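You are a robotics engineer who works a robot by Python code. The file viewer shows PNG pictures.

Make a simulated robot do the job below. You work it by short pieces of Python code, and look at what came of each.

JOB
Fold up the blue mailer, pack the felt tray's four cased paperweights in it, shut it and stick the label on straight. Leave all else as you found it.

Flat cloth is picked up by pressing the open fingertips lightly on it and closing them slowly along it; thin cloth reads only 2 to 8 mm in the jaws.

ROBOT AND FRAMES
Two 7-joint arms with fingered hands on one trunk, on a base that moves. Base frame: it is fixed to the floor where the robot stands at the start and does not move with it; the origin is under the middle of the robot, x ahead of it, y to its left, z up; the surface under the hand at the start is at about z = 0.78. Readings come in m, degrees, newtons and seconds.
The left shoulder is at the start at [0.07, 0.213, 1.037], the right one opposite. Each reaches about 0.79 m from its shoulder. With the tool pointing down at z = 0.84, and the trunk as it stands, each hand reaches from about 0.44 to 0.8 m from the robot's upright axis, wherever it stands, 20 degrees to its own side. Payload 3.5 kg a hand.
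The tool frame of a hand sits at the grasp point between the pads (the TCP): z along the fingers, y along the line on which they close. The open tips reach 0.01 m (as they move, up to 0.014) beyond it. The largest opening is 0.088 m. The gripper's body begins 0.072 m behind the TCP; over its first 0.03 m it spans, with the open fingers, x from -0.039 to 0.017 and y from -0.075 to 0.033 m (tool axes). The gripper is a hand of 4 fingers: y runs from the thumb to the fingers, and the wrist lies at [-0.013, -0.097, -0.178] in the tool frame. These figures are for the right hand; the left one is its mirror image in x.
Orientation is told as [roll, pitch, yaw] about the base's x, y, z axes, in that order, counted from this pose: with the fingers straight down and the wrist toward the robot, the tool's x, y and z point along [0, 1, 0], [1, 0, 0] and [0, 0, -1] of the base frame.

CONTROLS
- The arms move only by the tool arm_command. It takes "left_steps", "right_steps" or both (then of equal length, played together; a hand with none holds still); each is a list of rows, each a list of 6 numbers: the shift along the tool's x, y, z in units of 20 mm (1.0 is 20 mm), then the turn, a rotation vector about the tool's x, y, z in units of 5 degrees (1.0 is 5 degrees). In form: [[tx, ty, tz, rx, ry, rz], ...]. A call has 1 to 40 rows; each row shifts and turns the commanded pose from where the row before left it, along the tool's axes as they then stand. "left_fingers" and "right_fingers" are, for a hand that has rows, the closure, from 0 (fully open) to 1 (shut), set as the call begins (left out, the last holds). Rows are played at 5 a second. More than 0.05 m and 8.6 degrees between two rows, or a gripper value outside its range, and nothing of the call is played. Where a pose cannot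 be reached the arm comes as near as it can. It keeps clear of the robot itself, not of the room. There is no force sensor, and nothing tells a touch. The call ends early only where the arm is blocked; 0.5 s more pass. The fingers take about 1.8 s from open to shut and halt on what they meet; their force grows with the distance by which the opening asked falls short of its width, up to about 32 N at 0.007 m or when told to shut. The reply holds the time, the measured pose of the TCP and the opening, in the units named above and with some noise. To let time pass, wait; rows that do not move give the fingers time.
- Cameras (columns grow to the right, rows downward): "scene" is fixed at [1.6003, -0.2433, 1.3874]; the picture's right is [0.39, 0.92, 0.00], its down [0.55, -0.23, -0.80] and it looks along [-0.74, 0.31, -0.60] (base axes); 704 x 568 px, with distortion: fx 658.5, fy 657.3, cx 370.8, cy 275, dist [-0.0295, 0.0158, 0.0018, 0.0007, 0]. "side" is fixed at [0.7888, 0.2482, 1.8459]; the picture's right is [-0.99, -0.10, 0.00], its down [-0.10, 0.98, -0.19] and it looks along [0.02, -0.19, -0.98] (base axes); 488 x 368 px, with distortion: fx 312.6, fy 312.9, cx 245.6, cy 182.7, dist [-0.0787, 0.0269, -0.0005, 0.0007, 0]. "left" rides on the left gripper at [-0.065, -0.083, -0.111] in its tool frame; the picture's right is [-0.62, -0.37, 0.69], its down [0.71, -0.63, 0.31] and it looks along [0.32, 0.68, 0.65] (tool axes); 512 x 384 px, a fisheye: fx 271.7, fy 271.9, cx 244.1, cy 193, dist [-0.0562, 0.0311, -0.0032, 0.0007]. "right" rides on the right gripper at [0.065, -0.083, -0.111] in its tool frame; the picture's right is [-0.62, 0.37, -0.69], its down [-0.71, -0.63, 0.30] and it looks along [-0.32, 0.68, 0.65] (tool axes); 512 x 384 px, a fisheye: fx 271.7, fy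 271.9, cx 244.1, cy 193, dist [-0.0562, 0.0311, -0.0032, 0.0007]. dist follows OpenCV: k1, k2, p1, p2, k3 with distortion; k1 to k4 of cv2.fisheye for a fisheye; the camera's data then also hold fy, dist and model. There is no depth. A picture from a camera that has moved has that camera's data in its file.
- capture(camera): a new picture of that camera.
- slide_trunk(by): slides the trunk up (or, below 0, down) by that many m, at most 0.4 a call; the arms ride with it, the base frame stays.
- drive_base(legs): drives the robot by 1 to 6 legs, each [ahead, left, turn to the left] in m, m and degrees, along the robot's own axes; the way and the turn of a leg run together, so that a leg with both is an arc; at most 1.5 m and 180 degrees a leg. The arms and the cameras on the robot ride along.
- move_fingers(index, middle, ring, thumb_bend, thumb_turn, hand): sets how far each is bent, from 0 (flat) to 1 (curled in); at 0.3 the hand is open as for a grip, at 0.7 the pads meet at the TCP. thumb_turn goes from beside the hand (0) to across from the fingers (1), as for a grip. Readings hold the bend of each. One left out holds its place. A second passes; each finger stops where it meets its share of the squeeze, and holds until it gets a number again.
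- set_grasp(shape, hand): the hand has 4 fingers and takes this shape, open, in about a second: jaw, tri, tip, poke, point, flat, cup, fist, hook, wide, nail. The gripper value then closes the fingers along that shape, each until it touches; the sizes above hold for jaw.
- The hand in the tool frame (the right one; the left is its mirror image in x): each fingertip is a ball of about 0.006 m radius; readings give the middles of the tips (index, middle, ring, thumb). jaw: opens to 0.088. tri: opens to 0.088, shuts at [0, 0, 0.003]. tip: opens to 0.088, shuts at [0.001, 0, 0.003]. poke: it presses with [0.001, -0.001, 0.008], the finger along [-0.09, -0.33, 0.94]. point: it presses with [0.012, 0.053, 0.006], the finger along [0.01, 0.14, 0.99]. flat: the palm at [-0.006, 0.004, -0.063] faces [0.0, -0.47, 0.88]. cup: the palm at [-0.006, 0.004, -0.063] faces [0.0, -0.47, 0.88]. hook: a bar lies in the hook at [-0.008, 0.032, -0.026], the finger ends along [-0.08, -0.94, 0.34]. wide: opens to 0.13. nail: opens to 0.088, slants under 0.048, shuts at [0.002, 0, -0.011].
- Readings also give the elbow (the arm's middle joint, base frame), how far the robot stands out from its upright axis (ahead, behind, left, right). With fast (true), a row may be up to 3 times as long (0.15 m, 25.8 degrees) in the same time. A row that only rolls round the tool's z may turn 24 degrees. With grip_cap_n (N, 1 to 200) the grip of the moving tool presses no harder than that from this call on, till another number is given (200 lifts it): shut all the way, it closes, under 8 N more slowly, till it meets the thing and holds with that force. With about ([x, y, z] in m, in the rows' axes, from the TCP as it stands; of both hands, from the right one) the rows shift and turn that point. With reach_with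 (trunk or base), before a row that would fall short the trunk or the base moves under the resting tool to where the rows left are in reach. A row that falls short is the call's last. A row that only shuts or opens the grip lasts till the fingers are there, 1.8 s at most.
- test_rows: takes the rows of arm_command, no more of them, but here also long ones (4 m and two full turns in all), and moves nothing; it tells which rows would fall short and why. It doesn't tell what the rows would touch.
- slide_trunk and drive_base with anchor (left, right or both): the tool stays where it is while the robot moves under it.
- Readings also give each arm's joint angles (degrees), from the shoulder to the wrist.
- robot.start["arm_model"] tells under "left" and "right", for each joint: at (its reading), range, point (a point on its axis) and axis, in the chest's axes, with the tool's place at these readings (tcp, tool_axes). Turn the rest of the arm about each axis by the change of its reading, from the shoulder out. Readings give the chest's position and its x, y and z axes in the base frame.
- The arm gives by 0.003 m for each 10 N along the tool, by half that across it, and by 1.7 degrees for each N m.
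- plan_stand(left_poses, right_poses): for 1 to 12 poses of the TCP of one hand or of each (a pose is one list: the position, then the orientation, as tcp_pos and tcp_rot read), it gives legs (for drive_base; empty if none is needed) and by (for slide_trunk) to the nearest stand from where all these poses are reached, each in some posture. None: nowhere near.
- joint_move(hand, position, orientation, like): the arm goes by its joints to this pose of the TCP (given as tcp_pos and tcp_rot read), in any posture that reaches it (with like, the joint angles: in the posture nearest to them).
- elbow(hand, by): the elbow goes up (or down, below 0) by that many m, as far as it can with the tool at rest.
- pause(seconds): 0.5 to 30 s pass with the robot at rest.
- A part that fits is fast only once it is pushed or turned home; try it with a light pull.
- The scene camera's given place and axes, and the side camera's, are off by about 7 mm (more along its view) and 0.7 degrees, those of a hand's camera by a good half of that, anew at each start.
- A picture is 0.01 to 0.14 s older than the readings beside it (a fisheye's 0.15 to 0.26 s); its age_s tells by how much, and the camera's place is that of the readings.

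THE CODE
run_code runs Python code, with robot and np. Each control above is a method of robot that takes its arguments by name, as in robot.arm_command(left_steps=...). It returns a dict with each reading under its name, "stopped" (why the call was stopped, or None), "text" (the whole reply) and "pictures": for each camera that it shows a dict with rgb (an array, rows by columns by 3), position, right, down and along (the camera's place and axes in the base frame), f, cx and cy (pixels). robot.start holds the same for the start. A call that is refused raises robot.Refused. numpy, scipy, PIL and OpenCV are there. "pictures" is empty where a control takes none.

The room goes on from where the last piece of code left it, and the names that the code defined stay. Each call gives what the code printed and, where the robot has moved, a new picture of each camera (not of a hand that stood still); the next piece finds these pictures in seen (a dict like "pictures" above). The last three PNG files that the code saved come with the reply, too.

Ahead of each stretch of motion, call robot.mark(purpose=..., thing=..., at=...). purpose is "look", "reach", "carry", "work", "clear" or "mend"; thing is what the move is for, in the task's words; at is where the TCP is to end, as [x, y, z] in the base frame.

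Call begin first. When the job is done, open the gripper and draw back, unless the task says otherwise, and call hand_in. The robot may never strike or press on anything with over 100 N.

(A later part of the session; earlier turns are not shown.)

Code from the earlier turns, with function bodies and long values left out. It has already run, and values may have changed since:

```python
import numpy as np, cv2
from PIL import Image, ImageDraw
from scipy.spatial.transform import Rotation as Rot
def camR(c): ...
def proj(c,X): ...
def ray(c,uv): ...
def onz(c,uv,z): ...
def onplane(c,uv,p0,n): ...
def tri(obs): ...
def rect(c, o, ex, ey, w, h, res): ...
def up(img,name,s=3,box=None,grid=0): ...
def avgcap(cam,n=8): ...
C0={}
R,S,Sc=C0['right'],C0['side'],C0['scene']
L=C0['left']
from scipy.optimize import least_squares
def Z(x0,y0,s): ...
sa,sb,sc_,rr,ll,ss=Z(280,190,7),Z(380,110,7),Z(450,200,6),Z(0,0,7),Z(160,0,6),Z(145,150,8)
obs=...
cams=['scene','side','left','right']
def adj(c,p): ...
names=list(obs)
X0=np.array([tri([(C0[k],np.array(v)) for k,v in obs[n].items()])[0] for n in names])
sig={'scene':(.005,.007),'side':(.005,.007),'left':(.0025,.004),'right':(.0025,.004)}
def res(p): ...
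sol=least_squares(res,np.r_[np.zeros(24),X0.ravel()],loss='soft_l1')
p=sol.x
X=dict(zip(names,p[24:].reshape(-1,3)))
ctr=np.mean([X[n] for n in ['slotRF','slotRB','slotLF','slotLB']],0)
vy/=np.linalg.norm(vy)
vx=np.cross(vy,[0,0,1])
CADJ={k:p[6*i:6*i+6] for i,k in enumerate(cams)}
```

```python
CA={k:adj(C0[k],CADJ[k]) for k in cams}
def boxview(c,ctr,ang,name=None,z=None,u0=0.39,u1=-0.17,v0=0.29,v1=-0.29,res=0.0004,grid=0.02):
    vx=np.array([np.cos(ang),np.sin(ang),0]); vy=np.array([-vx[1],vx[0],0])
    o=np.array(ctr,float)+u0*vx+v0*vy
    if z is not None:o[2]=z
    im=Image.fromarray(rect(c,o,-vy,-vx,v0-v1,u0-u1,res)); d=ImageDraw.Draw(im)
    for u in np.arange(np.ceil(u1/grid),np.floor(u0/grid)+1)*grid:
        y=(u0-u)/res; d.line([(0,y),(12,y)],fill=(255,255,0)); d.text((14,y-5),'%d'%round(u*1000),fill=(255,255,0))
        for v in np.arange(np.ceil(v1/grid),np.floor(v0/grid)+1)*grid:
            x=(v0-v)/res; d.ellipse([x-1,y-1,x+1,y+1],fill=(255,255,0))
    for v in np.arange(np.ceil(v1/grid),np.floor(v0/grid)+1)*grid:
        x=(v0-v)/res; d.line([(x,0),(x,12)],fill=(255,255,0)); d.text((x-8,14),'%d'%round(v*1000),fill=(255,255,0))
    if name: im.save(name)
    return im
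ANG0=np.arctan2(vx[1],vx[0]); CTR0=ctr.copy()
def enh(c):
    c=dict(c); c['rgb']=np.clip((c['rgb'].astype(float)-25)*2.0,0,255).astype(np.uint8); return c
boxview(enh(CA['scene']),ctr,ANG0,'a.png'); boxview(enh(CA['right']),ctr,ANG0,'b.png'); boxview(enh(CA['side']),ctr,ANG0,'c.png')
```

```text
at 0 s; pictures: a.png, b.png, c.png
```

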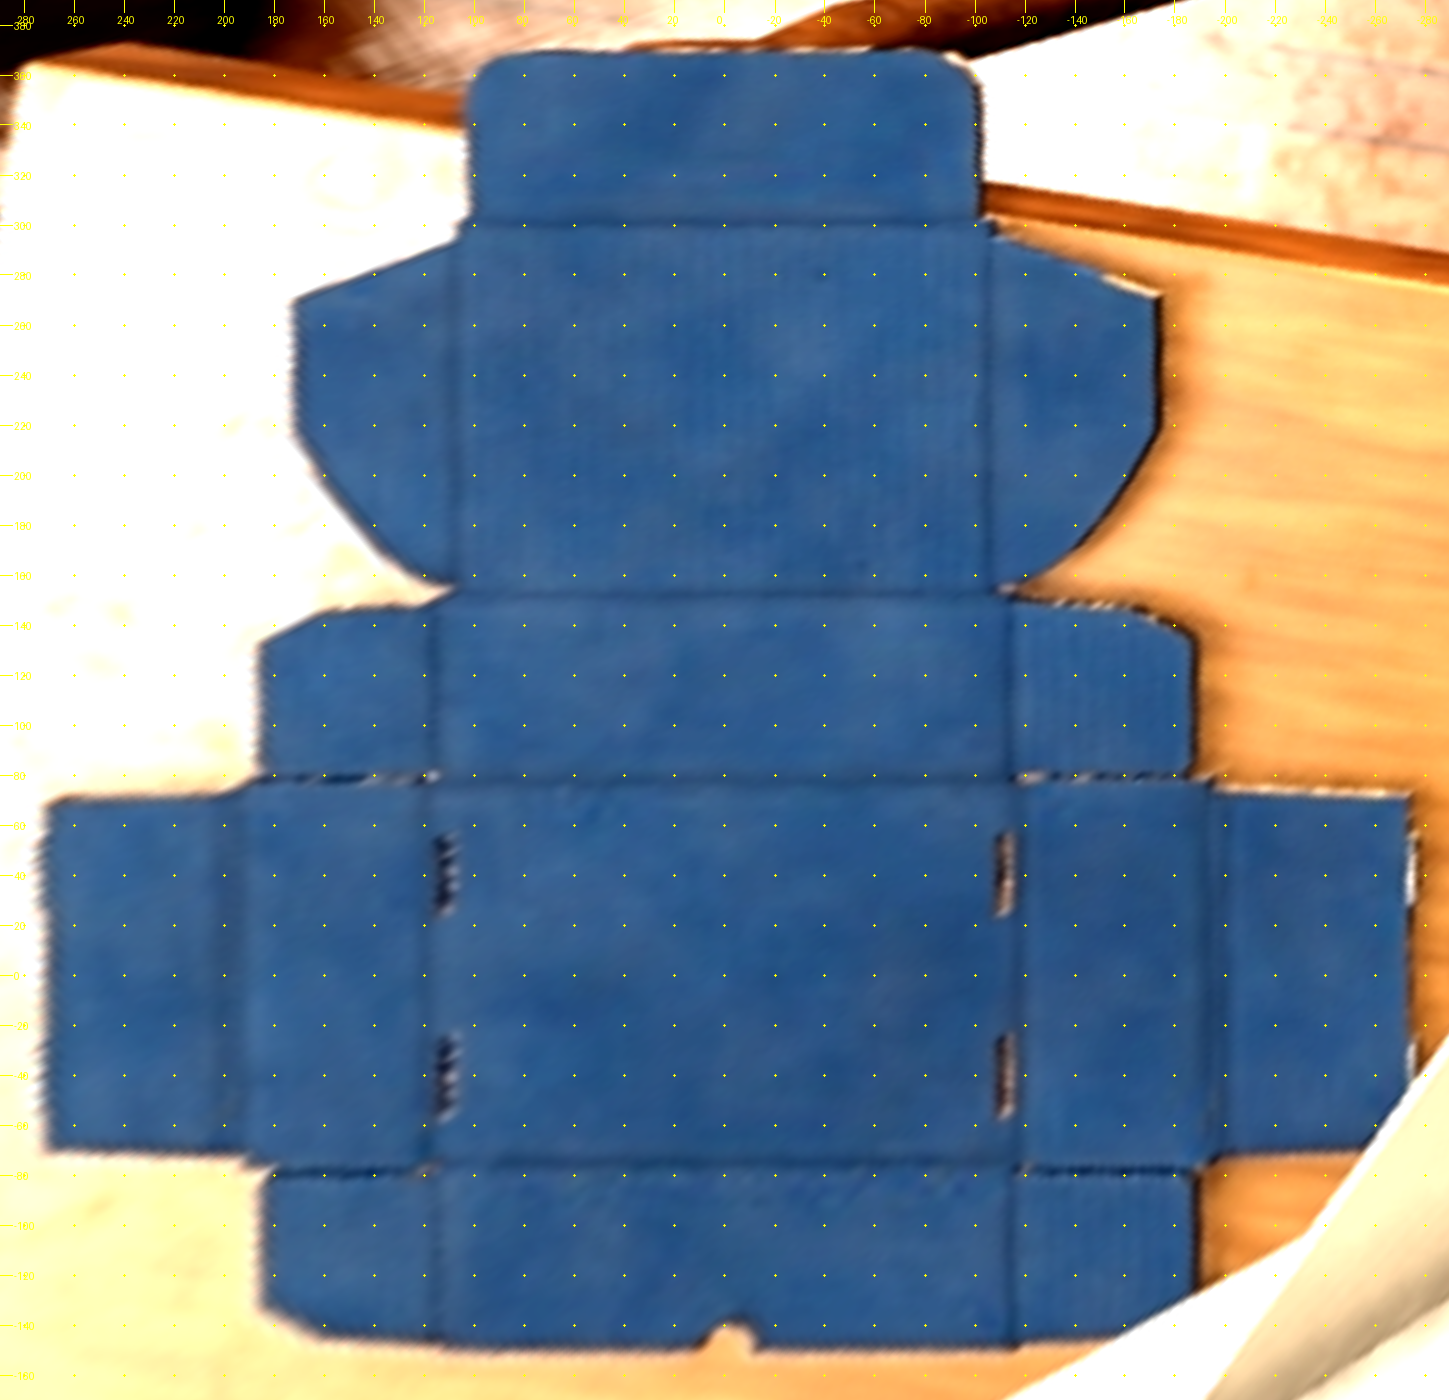

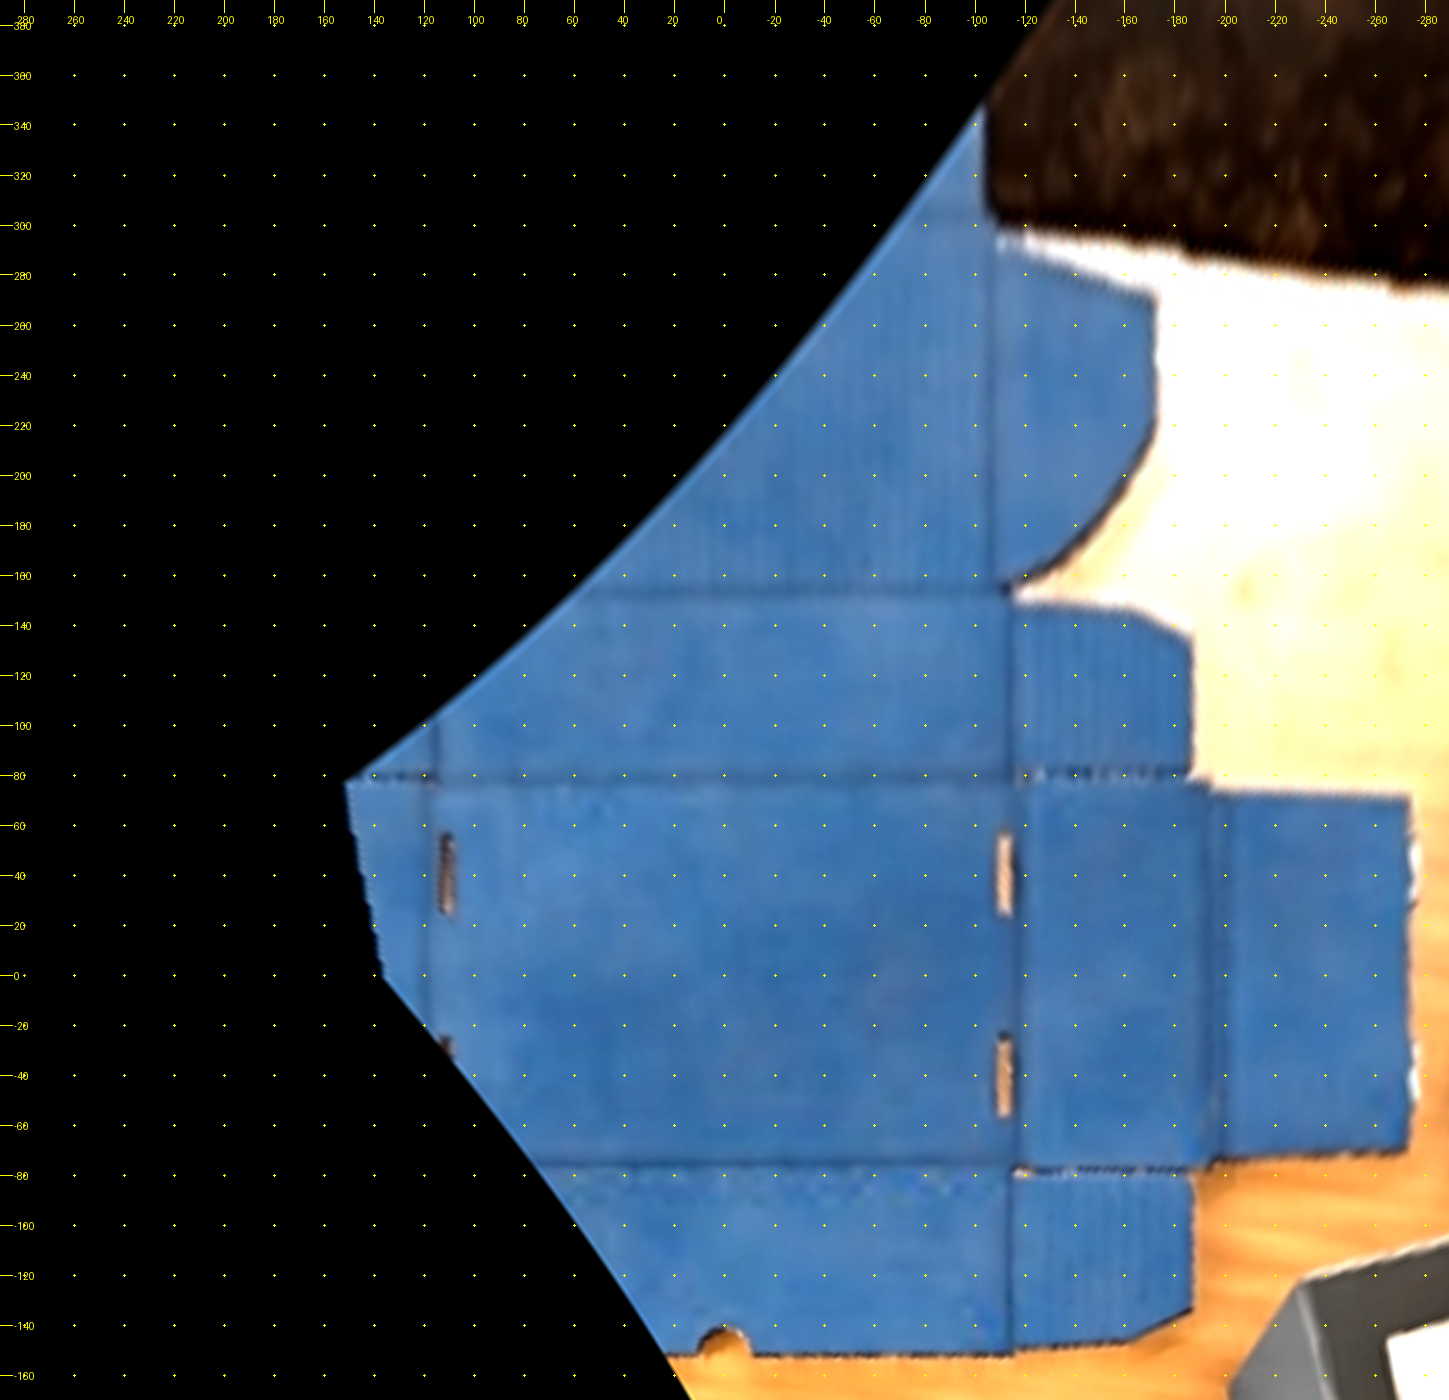

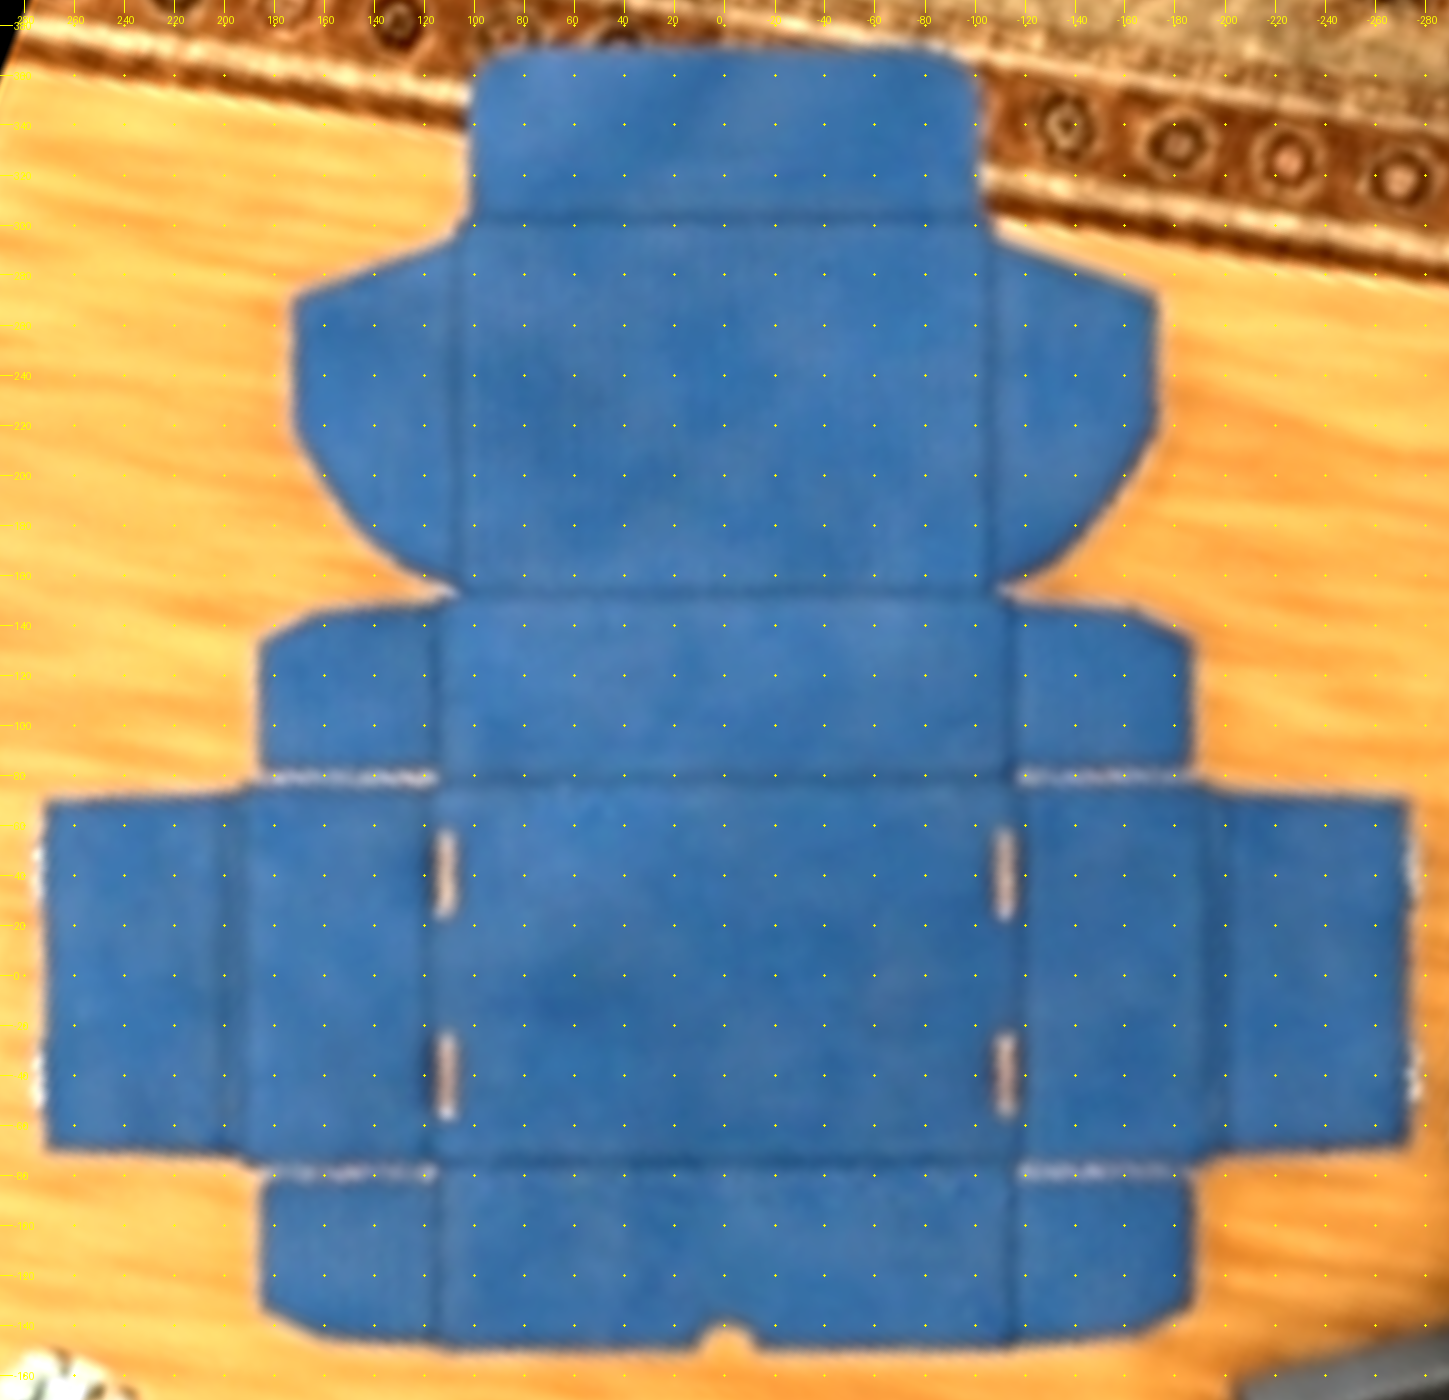

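```python
lib2=r'''
from scipy.optimize import least_squares
R0=np.array([[0,1,0],[1,0,0],[0,0,-1]],float).T   # columns = tool axes
def rpy2R(rpy): return Rot.from_euler('xyz',rpy,degrees=True).as_matrix()@R0
def R2rpy(Rm): return Rot.from_matrix(Rm@R0.T).as_euler('xyz',degrees=True)
AM=robot.start['arm_model']
def rodr(a,t):
    K=np.array([[0,-a[2],a[1]],[a[2],0,-a[0]],[-a[1],a[0],0]]); return np.eye(3)+np.sin(t)*K+(1-np.cos(t))*K@K
_AM={h:dict(at=np.array(AM[h]['at']),pt=np.array(AM[h]['point']),ax=np.array(AM[h]['axis'])/np.linalg.norm(AM[h]['axis'],axis=1)[:,None],
   tcp=np.array(AM[h]['tcp']),R=Rot.from_matrix(np.array(AM[h]['tool_axes']).T).as_matrix(),rng=np.array(AM[h]['range'])) for h in AM}
def fk(h,q,full=False):
    m=_AM[h]; Rm=np.eye(3); t=np.zeros(3); pts=[]; axs=[]
    for i in range(7):
        pts.append(Rm@m['pt'][i]+t); axs.append(Rm@m['ax'][i])
        Ri=rodr(m['ax'][i],np.radians(q[i]-m['at'][i])); ti=m['pt'][i]-Ri@m['pt'][i]
        t=Rm@ti+t; Rm=Rm@Ri
    if full: return Rm@m['tcp']+t,Rm@m['R'],np.array(pts),np.array(axs)
    return Rm@m['tcp']+t,Rm@m['R']
def ik(h,p,Rm,q0,margin=3,it=60,center=0.0):
    m=_AM[h]; q=np.array(q0,float); lo=m['rng'][:,0]+margin; hi=m['rng'][:,1]-margin; q=np.clip(q,lo,hi)
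    for k in range(it):
        x,Rq,pts,axs=fk(h,q,True)
        e=np.r_[p-x,0.2*Rot.from_matrix(Rm@Rq.T).as_rotvec()]
        if np.linalg.norm(e)<2e-4 and (center==0 or k>it//2): break
        J=np.vstack([np.cross(axs,x-pts).T,0.2*axs.T]); W=np.ones(7)
        n=np.linalg.norm(e); e2=e*min(1,0.06/max(n,1e-9))
        for _ in range(3):
            Jw=J*W; Ji=Jw.T@np.linalg.inv(Jw@Jw.T+2e-4*np.eye(6)); dq=np.degrees(Ji@e2)*W
            if center and k<it//2:
                s=(q-(lo+hi)/2)/((hi-lo)/2); g=-center*s**5*W; dq+=(g-Ji@(Jw@g))*W
            bad=((q+dq>hi)|(q+dq<lo))&(W>0)
            if not bad.any(): break
            W[bad]=0
        q=np.clip(q+dq,lo,hi)
    x,Rq=fk(h,q)
    return q,np.linalg.norm(p-x),np.degrees(np.linalg.norm(Rot.from_matrix(Rm@Rq.T).as_rotvec()))
def Rz(d): return Rot.from_euler('z',d,degrees=True).as_matrix()
def Rx(d): return Rot.from_euler('x',d,degrees=True).as_matrix()
def Ry(d): return Rot.from_euler('y',d,degrees=True).as_matrix()
'''
open('lib2.py','w').write(lib2); exec(lib2)
st=robot.start
for h in ['left','right']:
    x,Rq,pts,axs=fk(h,st[h+'_joint angles'],True); print(x,R2rpy(Rq), np.linalg.norm(pts[3]-pts[1]),np.linalg.norm(pts[5]-pts[3]))
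    print('joint pts in tool',np.round((pts-x)@Rq,3)[3:])
# reach map, tool down, yaw 0 / 45 / 90 inward, for trunk heights
for dz in [0,0.12,0.22]:
  for yaw in [0,45,80]:
    print('trunk',dz,'yaw',yaw)
    for y in [0.1,0,-0.1,-0.2,-0.3]:
        s=''
        for x in np.arange(0.3,0.86,0.05):
            q,ep,er=ik('right',np.array([x,y,0.79-1.037-dz]),rpy2R([0,0,yaw]),[120,20,30,100,20,-10,-10],center=8)
            s+=' ok' if ep<0.002 and er<1 else '  .'
        print('%5.2f'%y,s)
up(R['rgb'],'a.png',7,(150,130,370,350),grid=10)
up(Sc['rgb'],'b.png',6,(150,0,480,120),grid=10)
up(S['rgb'],'c.png',7,(300,90,488,340),grid=10)
```

```text
[ 0.43427515  0.35834978 -0.13881392] [ 0.08173096 -0.21582846 -0.03261504] 0.2965389346688768 0.2929728945236162
joint pts in tool [[-0.06  -0.266 -0.406]
 [ 0.012 -0.141 -0.235]
 [ 0.013 -0.097 -0.178]
 [ 0.013 -0.064 -0.134]]
[ 0.55254049 -0.06686528 -0.02837646] [-0.00268815 -0.34197464  0.05809603] 0.29651033830802637 0.2724976347909174
joint pts in tool [[-0.175 -0.299 -0.261]
 [-0.009 -0.155 -0.221]
 [-0.013 -0.097 -0.178]
 [-0.013 -0.064 -0.134]]
trunk 0 yaw 0
 0.10   .  . ok ok ok ok ok ok  .  .  .  .
 0.00   . ok ok ok ok ok ok ok ok  .  .  .
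-0.10   .  . ok ok ok ok ok ok ok  .  .  .
-0.20   .  .  . ok ok ok ok ok ok ok  .  .
-0.30   .  . ok ok ok ok ok ok ok  .  .  .
trunk 0 yaw 45
 0.10  ok ok ok ok ok ok ok ok  .  .  .  .
 0.00   . ok ok ok ok ok ok ok ok  .  .  .
-0.10   .  . ok ok ok ok ok ok ok  .  .  .
-0.20   .  . ok ok ok ok ok ok ok  .  .  .
-0.30   . ok ok ok ok ok ok ok  .  .  .  .
trunk 0 yaw 80
 0.10  ok ok ok ok ok ok ok  .  .  .  .  .
 0.00  ok ok ok ok ok ok ok ok  .  .  .  .
-0.10   . ok ok ok ok ok ok ok  .  .  .  .
-0.20  ok ok ok ok ok ok ok ok  .  .  .  .
-0.30  ok ok ok ok ok ok ok  .  .  .  .  .
trunk 0.12 yaw 0
 0.10   .  . ok ok ok ok ok  .  .  .  .  .
 0.00   .  . ok ok ok ok ok ok  .  .  .  .
-0.10   . ok ok ok ok ok ok ok ok  .  .  .
-0.20   . ok ok ok ok ok ok ok ok  .  .  .
-0.30  ok ok ok ok ok ok ok ok ok  .  .  .
trunk 0.12 yaw 45
 0.10  ok ok ok ok ok ok ok  .  .  .  .  .
 0.00  ok ok ok ok ok ok ok ok  .  .  .  .
-0.10  ok ok ok ok ok ok ok ok  .  .  .  .
-0.20  ok ok ok ok ok ok ok ok  .  .  .  .
-0.30  ok ok ok ok ok ok ok ok  .  .  .  .
trunk 0.12 yaw 80
 0.10  ok ok ok ok ok ok  .  .  .  .  .  .
 0.00  ok ok ok ok ok ok ok  .  .  .  .  .
-0.10  ok ok ok ok ok ok ok  .  .  .  .  .
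-0.20  ok ok ok ok ok ok ok  .  .  .  .  .
-0.30  ok ok ok ok ok ok ok  .  .  .  .  .
trunk 0.22 yaw 0
 0.10   . ok ok ok ok ok  .  .  .  .  .  .
 0.00  ok ok ok ok ok ok ok  .  .  .  .  .
-0.10  ok ok ok ok ok ok ok ok  .  .  .  .
-0.20  ok ok ok ok ok ok ok ok  .  .  .  .
-0.30  ok ok ok ok ok ok ok ok  .  .  .  .
trunk 0.22 yaw 45
 0.10  ok ok ok ok ok ok  .  .  .  .  .  .
 0.00  ok ok ok ok ok ok ok  .  .  .  .  .
-0.10  ok ok ok ok ok ok ok  .  .  .  .  .
-0.20  ok ok ok ok ok ok ok  .  .  .  .  .
-0.30  ok ok ok ok ok ok ok  .  .  .  .  .
trunk 0.22 yaw 80
 0.10  ok ok ok ok ok  .  .  .  .  .  .  .
 0.00  ok ok ok ok ok ok  .  .  .  .  .  .
-0.10  ok ok ok ok ok ok  .  .  .  .  .  .
-0.20  ok ok ok ok ok ok  .  .  .  .  .  .
-0.30  ok ok ok ok ok ok  .  .  .  .  .  .
at 0 s; pictures: a.png, b.png, c.png
```

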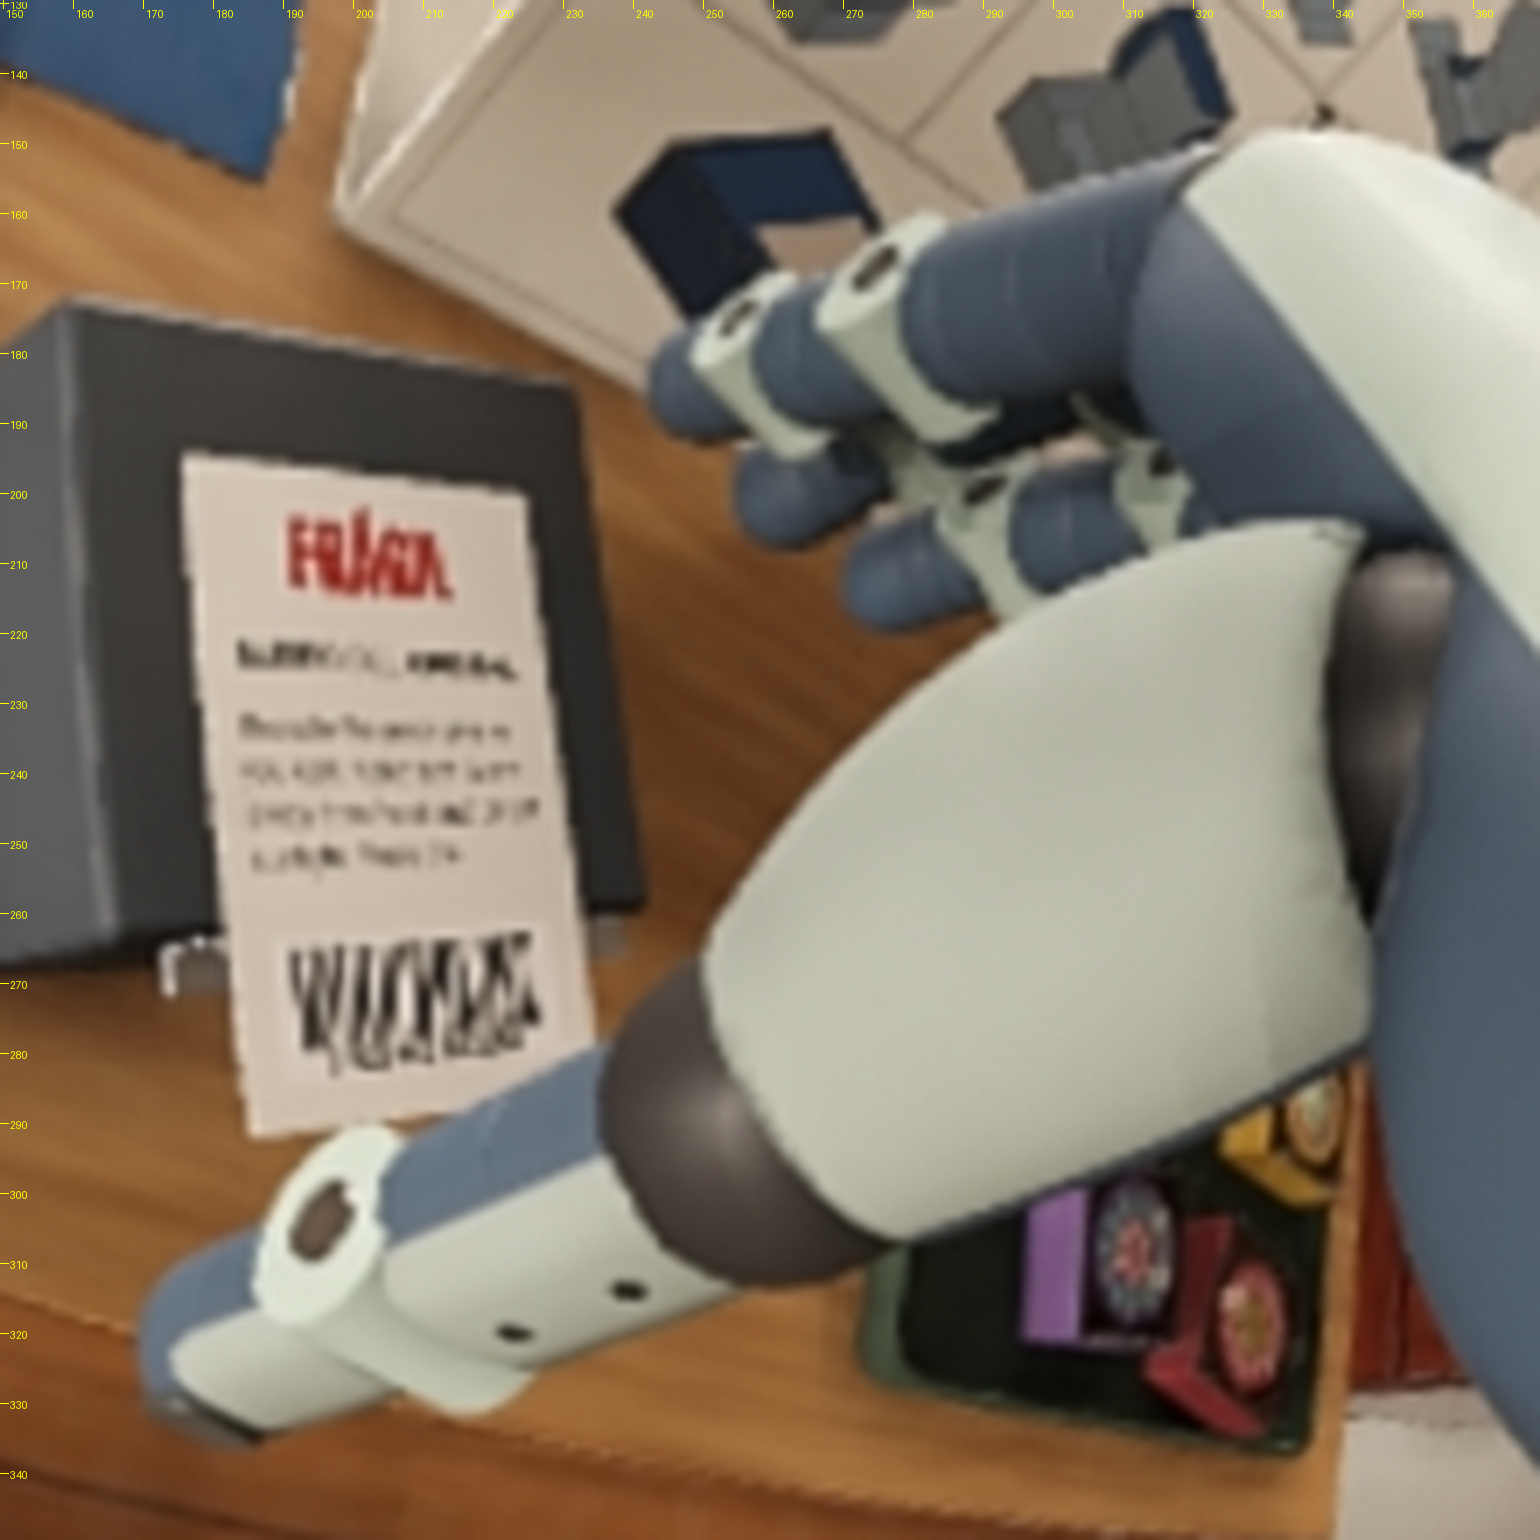

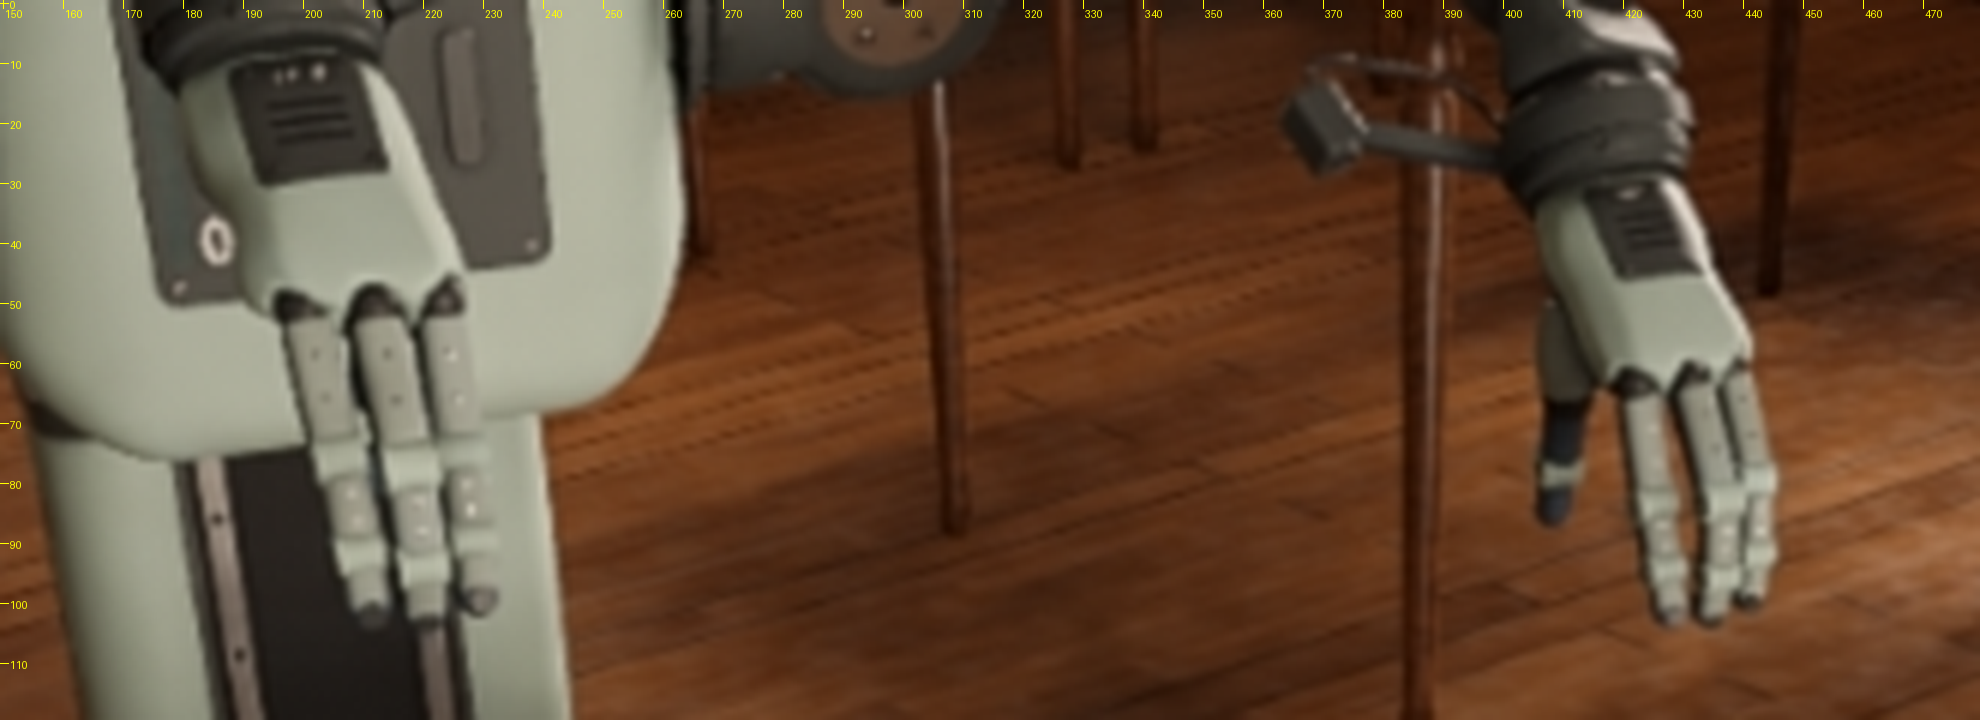

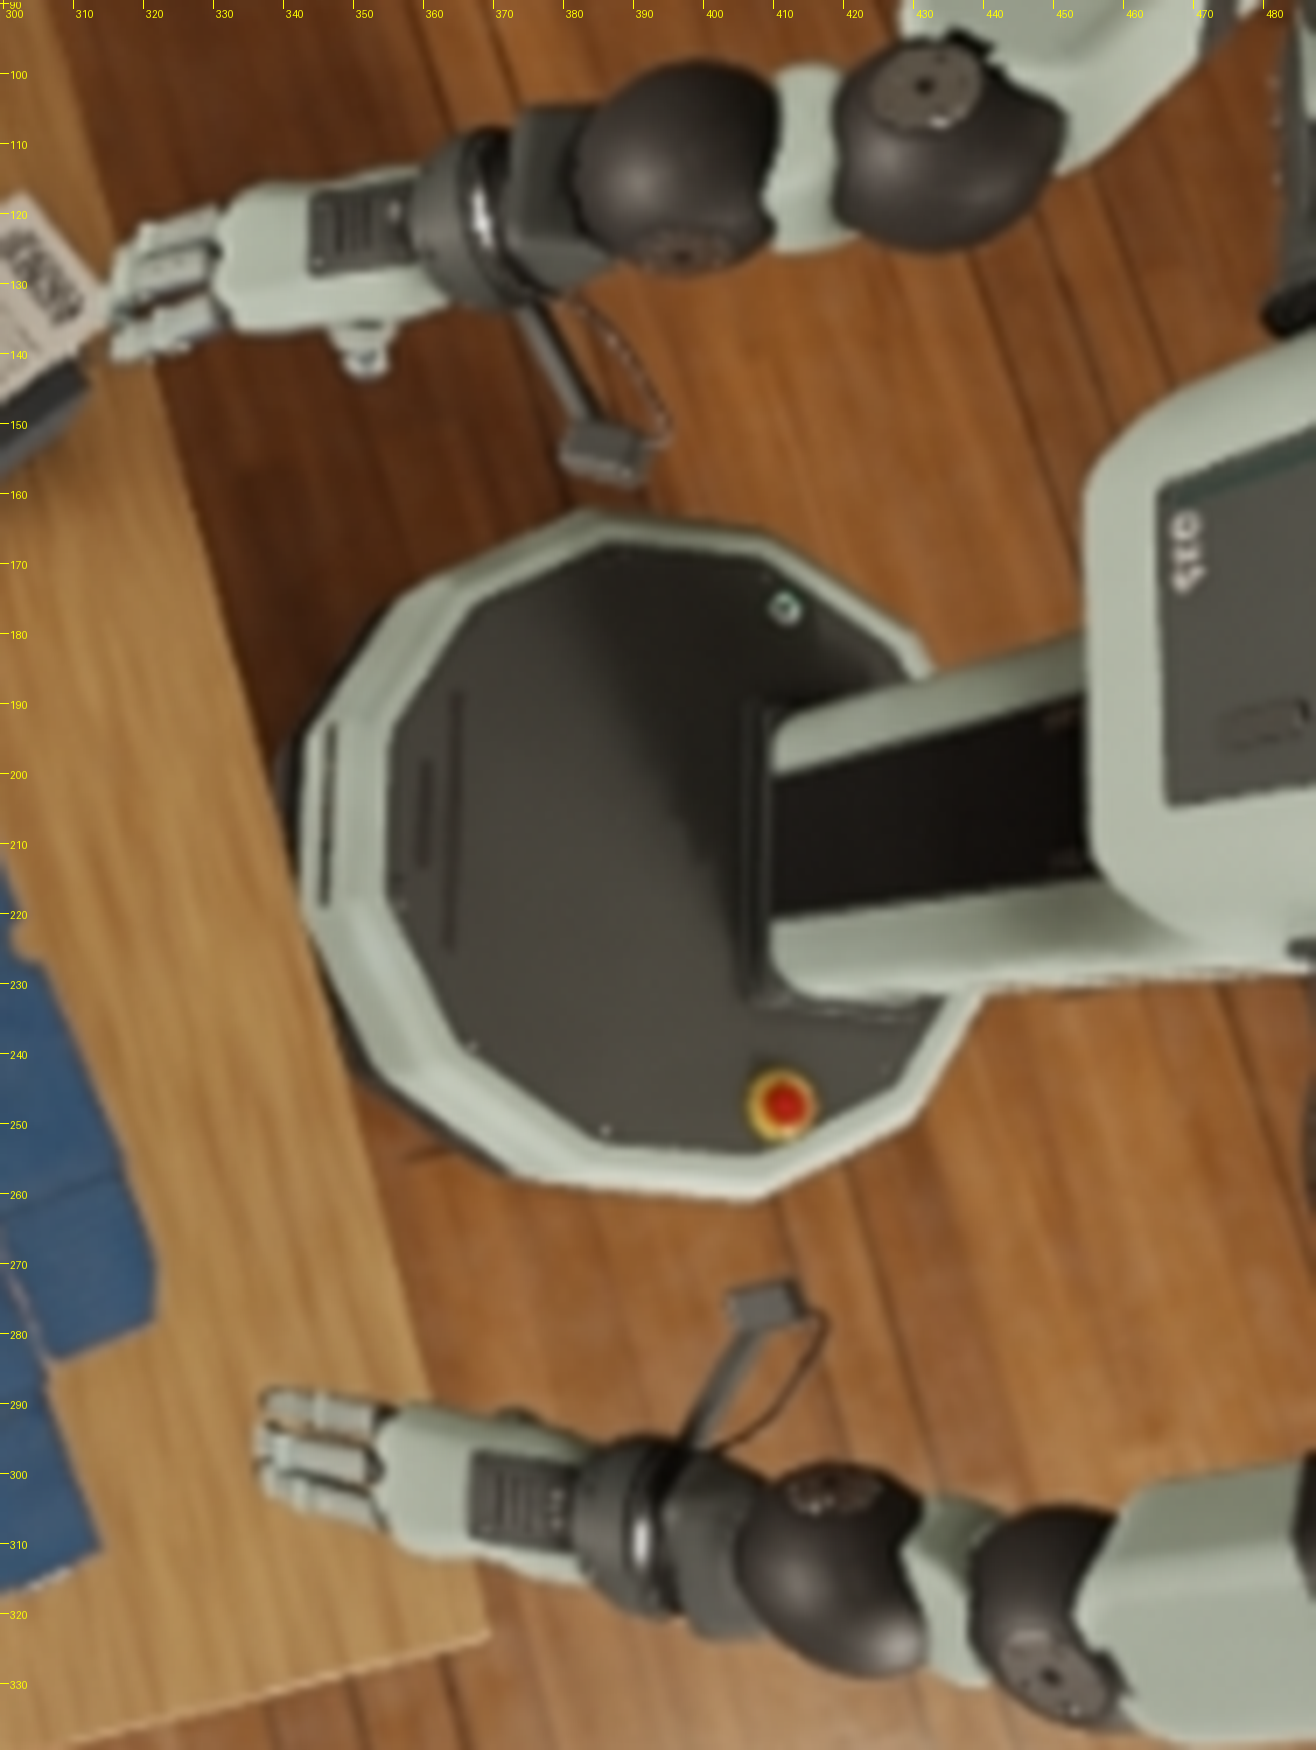

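```python
Sc,S,R,L=CA['scene'],CA['side'],CA['right'],CA['left']
def toB(P,ctr=CTR0,ang=ANG0):
    d=np.atleast_2d(P)-np.array([ctr[0],ctr[1],0.78]); return np.round(d@Rz(np.degrees(ang))*1000,0)
print('panel corner R',tri([(Sc,(174,50.3)),(S,(465.5,159))])); print('panel corner L',tri([(Sc,(241.5,44)),(S,(466.5,204))]))
for z in [0.8,0.85,0.9,0.95]: print(z,onz(S,[(454,185)],z),onz(Sc,[(205,73)],z))
print('leg foot',onz(Sc,[(565,492)],0.0),'table corners',onz(Sc,[(684.2,222.4),(439.5,119.8)],0.78),onz(S,[(284,14)],0.78))
rz=Z(150,130,7); sz=Z(130,0,4)
D={'d1':(rz(62,303),sz(553,577)),'d2':(rz(575,385),sz(645,476)),'d3':(rz(110,930),sz(632,650)),'lab1':(rz(183,453),sz(641,616)),'lab2':(rz(526,494),sz(586,543)),'lab3':(rz(250,1137),sz(748,533))}
for k,(a,b) in D.items():
    x,e=tri([(R,np.array(a)),(S,np.array(b))]); print(k,np.round(x,4),e,toB(x))
# finger joints in the tool frame from the right hand camera
Rt=rpy2R([0,0,0]); pt=np.array([0.5576,-0.0654,1.0048])
def intool(c,uv,x):
    return np.round(((onplane(c,[uv],pt+Rt@np.array([x,0,0]),Rt[:,0])-pt)@Rt)[0],4)
print('index tip',intool(R,rz(700,388),0.005),'DIP pin',intool(R,rz(738,318),0.013),'PIP pin',intool(R,rz(875,268),0.016))
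print('thumb tip',intool(R,rz(225,1360),0.0),'IP pin',intool(R,rz(322,1220),0.008),'MCP ball',intool(R,rz(750,1130),0.0),'CMC',intool(R,rz(1390,740),-0.002))
hz=Z(150,0,6); sz2=Z(300,90,7)
for n,a,b in [('MCP idx',hz(445,298),sz2(215,315)),('MCP mid',hz(373,298),sz2(212,265)),('MCP ring',hz(292,303),sz2(222,222))]:
    x,e=tri([(Sc,np.array(a)),(S,np.array(b))]); print(n,np.round((x-pt)@Rt,4),e)
for k in ['scene','side','right']:
    tips=np.array(st['right_fingertips'])@Rt.T+pt
    print(k,np.round(proj(CA[k],tips),1).tolist())
```

```text
panel corner R (array([ 0.12726441, -0.07251971,  0.94132829]), [0.8, 0.5])
panel corner L (array([0.1300725 , 0.0713752 , 0.94002983]), [1.0, 0.8])
0.8 [[ 0.0712994 -0.0208677  0.8      ]] [[-0.12049503  0.02366854  0.8       ]]
0.85 [[ 0.10529566 -0.00803711  0.85      ]] [[2.70626311e-02 5.26966069e-04 8.50000000e-01]]
0.9 [[0.13929191 0.00479348 0.9       ]] [[ 0.17462029 -0.0226146   0.9       ]]
0.95 [[0.17328817 0.01762407 0.95      ]] [[ 0.32217795 -0.04575617  0.95      ]]
leg foot [[0.88375981 0.58894387 0.        ]] table corners [[0.91274821 0.65322178 0.78      ]
 [0.34703443 0.46637265 0.78      ]] [[ 0.717639   -0.64943892  0.78      ]]
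d1 [ 0.7246 -0.0614  0.799 ] [24.9, 11.0] [[-132. -263.   19.]]
d2 [ 0.6785 -0.1101  0.9335] [28.7, 10.3] [[-195. -285.  154.]]
d3 [ 0.6465 -0.1014  0.7184] [22.9, 9.9] [[-219. -262.  -62.]]
lab1 [ 0.6629 -0.055   0.8547] [0.3, 0.1] [[-183. -229.   75.]]
lab2 [ 0.7134 -0.1121  0.8572] [0.2, 0.1] [[-165. -303.   77.]]
lab3 [ 0.5784 -0.1365  0.8496] [1.8, 0.6] [[-296. -262.   70.]]
index tip [0.005  0.0527 0.0045] DIP pin [ 0.013   0.0454 -0.0108] PIP pin [ 0.016   0.0353 -0.0331]
thumb tip [ 0.     -0.0521  0.0028] IP pin [ 0.008  -0.0447 -0.0136] MCP ball [ 0.     -0.0333 -0.0381] CMC [-0.002  -0.0113 -0.074 ]
MCP idx [ 0.0124  0.0292 -0.0669] [0.9, 0.5]
MCP mid [-0.0061  0.032  -0.0699] [0.9, 0.6]
MCP ring [-0.0248  0.0285 -0.0695] [1.7, 0.9]
scene [[227.6, 97.9], [219.3, 100.0], [210.7, 99.5], [211.3, 77.9]]
side [[317.1, 138.9], [316.8, 134.4], [317.5, 129.8], [351.6, 141.0]]
right [[250.6, 187.9], [262.4, 200.7], [275.5, 213.0], [185.6, 320.3]]
at 0 s; pictures: none, as the robot has not moved
```

```python
lib3=r'''
from scipy.spatial.transform import Slerp
from scipy.interpolate import PchipInterpolator
TZ=0.780
class St: pass
G=St(); G.cmd={}; G.last=None; G.log=[]
def rd(r):
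    if r is not None and 'left_tcp_pos' in r: G.last=r
    return r
def meas(h,r=None):
    r=r or G.last; return np.array(r[h+'_tcp_pos']),rpy2R(r[h+'_tcp_rot'])
def sync(h): G.cmd[h]=meas(h)
def chest(r=None):
    r=r or G.last; return np.array(r['chest position']),Rot.from_matrix(np.array(r['chest axes']).T).as_matrix()
# box frame: G.C (xy centre), G.A (deg); u back, v left, w up in mm
def W(u,v,w): return np.array([G.C[0],G.C[1],TZ])+Rz(G.A)@np.array([u,v,w])/1000.
def Bx(P): return (np.asarray(P)-np.array([G.C[0],G.C[1],TZ]))@Rz(G.A)*1000
def O(yaw=0,pitch=0,roll=0):
    # pitch>0: fingers swing forward (wrist sinks); roll about the hand's heading
    return Rz(G.A+yaw)@Ry(-pitch)@Rx(roll)@R0
def at(P,Rm,off=(0,0,0)): return (np.asarray(P)-Rm@np.asarray(off,float),Rm)
def angd(Ra,Rb): return np.degrees(np.linalg.norm(Rot.from_matrix(Ra.T@Rb).as_rotvec()))
def path(start,keys,v=0.03,w=7.5,n=None,ease=True,smooth=True):
    K=[start]+list(keys)
    d=[max(np.linalg.norm(b[0]-a[0])/v,angd(a[1],b[1])/w,1e-3) for a,b in zip(K,K[1:])]
    s=np.r_[0,np.cumsum(d)]; Pp=np.array([k[0] for k in K]); sl=Slerp(s,Rot.from_matrix(np.array([k[1] for k in K])))
    f=PchipInterpolator(s,Pp) if smooth and len(K)>2 else (lambda t:np.stack([np.interp(t,s,Pp[:,i]) for i in range(3)],-1))
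    N=n or max(1,int(np.ceil(s[-1]*(1.12 if ease else 1))))
    while True:
        t=np.arange(1,N+1)/N
        if ease and N>3: t=t-0.45*np.sin(np.pi*t)**1*(-1)*t**3*0.5
        t=np.clip(t,0,1)*s[-1]; t[-1]=s[-1]
        out=[(f(x),sl(x).as_matrix()) for x in t]; A=[start]+out
        if all(np.linalg.norm(b[0]-a[0])<0.0495 and angd(a[1],b[1])<8.5 for a,b in zip(A,A[1:])): return out
        N+=1
def torows(start,poses):
    rows=[]; p,Rm=start
    for q,Q in poses:
        rows.append([float(x) for x in np.r_[Rm.T@(q-p)/0.02,np.degrees(Rot.from_matrix(Rm.T@Q).as_rotvec())/5]]); p,Rm=q,Q
    return rows
def status(r=None):
    r=r or G.last
    for h in ['left','right']:
        p,Rm=meas(h,r); c=G.cmd[h]
        print(h,'B',np.round(Bx(p),1),'err mm',np.round(Bx(p)-Bx(c[0]),1),'deg %.1f'%angd(Rm,c[1]),r[h+'_shape'],'gap',r[h+'_finger_gap'],'bend',r[h+'_bend'],'q',r[h+'_joint angles'])
        print('    tips B',np.round(Bx(np.array(r[h+'_fingertips'])@Rm.T+p),1).tolist())
    print('t',r['time_s'],'stopped',r['stopped'],'chest',r['chest position'])
def play(left=None,right=None,lf=None,rf=None,quiet=False,**kw):
    n=max(len(left or []),len(right or [])); seq={}
    for h,s in [('left',left),('right',right)]:
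        if s: seq[h]=list(s)+[s[-1]]*(n-len(s))
    for i in range(0,n,40):
        a=dict(kw)
        for h in seq: a[h+'_steps']=torows(G.cmd[h],seq[h][i:i+40])
        if i==0:
            if lf is not None: a['left_fingers']=lf
            if rf is not None: a['right_fingers']=rf
        r=rd(robot.arm_command(**a)); G.log.append(r)
        for h in seq: G.cmd[h]=seq[h][i:i+40][-1]
        if r['stopped']:
            print('STOPPED',r['stopped']); print(r['text'][:600]); break
    if not quiet: status(r)
    return r
def test(left=None,right=None):
    n=max(len(left or []),len(right or [])); a={}
    for h,s in [('left',left),('right',right)]:
        if s:
            s=list(s)+[s[-1]]*(n-len(s))
            if n>40: s=s[1::2]+([s[-1]] if n%2 else [])
            a[h+'_steps']=torows(G.cmd[h],s)
    print(robot.test_rows(**a)['text'][:900])
def mark(purpose,thing,p): robot.mark(purpose=purpose,thing=thing,at=[round(float(x),3) for x in (p[0] if isinstance(p,tuple) else p)])
def follow(h,poses,q0=None,ch=None,verbose=True):
    cp,cR=ch or chest(); q=np.array(q0 if q0 is not None else G.last[h+'_joint angles']); Q=[]; worst=(0,0)
    for i,(p,Rm) in enumerate(poses):
        q,ep,er=ik(h,cR.T@(p-cp),cR.T@Rm,q,center=3,it=24); Q.append(q)
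        if ep>0.002 or er>1:
            if verbose: print(' unreachable',h,i,round(ep*1000,1),round(er,1),np.round(q))
    return np.array(Q)
'''
open('lib3.py','w').write(lib3); exec(lib3)
rd(robot.start); sync('left'); sync('right')
G.A=np.degrees(ANG0); G.C=CTR0[:2].copy()
C1=W(0,85,0); G.C=C1[:2]
for D_ in [430,450,470]:
  for dz in [0,0.08]:
    stand=W(-D_,0,0); ch=(np.array([stand[0],stand[1],1.037+dz]),Rz(G.A))
    def ok(h,pose,q0=[130,20,0,100,0,-10,0]):
        q0=np.array(q0,float); q0[2]=-35 if h=='left' else 35
        q,ep,er=ik(h,ch[1].T@(pose[0]-ch[0]),ch[1].T@pose[1],q0,center=6,it=80); return ('ok' if ep<.002 and er<1 else 'NO%d'%(ep*1000))+'(%d)'%q[3]
    print(D_,dz,'hold',ok('right',(W(-45,-85,12),O(10))),ok('right',(W(-45,0,12),O(10))),
     'lid',ok('left',(W(225,150,12),O(-80,12))),ok('left',(W(225,150,12),O(-65,12))),
     'front',ok('right',(W(-130,-60,12),O(0,10))),ok('right',(W(-130,-60,12),O(25,10))),
     'holdL',ok('left',(W(10,70,12),O(-75))),'side',ok('right',(W(-30,-250,12),O(80,10))),ok('right',(W(0,-110,100),O(90,0))))
G.C=CTR0[:2].copy()
```

```text
430 0 hold ok(139) ok(129) lid ok(21) ok(41) front NO58(130) NO55(140) holdL ok(113) side ok(112) ok(112)
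430 0.08 hold ok(132) ok(121) lid NO8(20) ok(29) front NO38(136) NO49(134) holdL ok(107) side ok(105) ok(111)
450 0 hold ok(135) ok(125) lid NO9(21) ok(29) front NO52(129) NO48(139) holdL ok(108) side ok(107) ok(107)
450 0.08 hold ok(128) ok(118) lid NO59(31) ok(11) front NO22(139) NO38(133) holdL ok(102) side ok(100) ok(105)
470 0 hold ok(131) ok(121) lid NO48(20) ok(11) front NO20(140) NO40(138) holdL ok(103) side ok(103) ok(101)
470 0.08 hold ok(125) ok(115) lid NO78(25) NO15(30) front NO16(136) ok(140) holdL ok(97) side ok(95) ok(100)
at 0 s; pictures: none, as the robot has not moved
```

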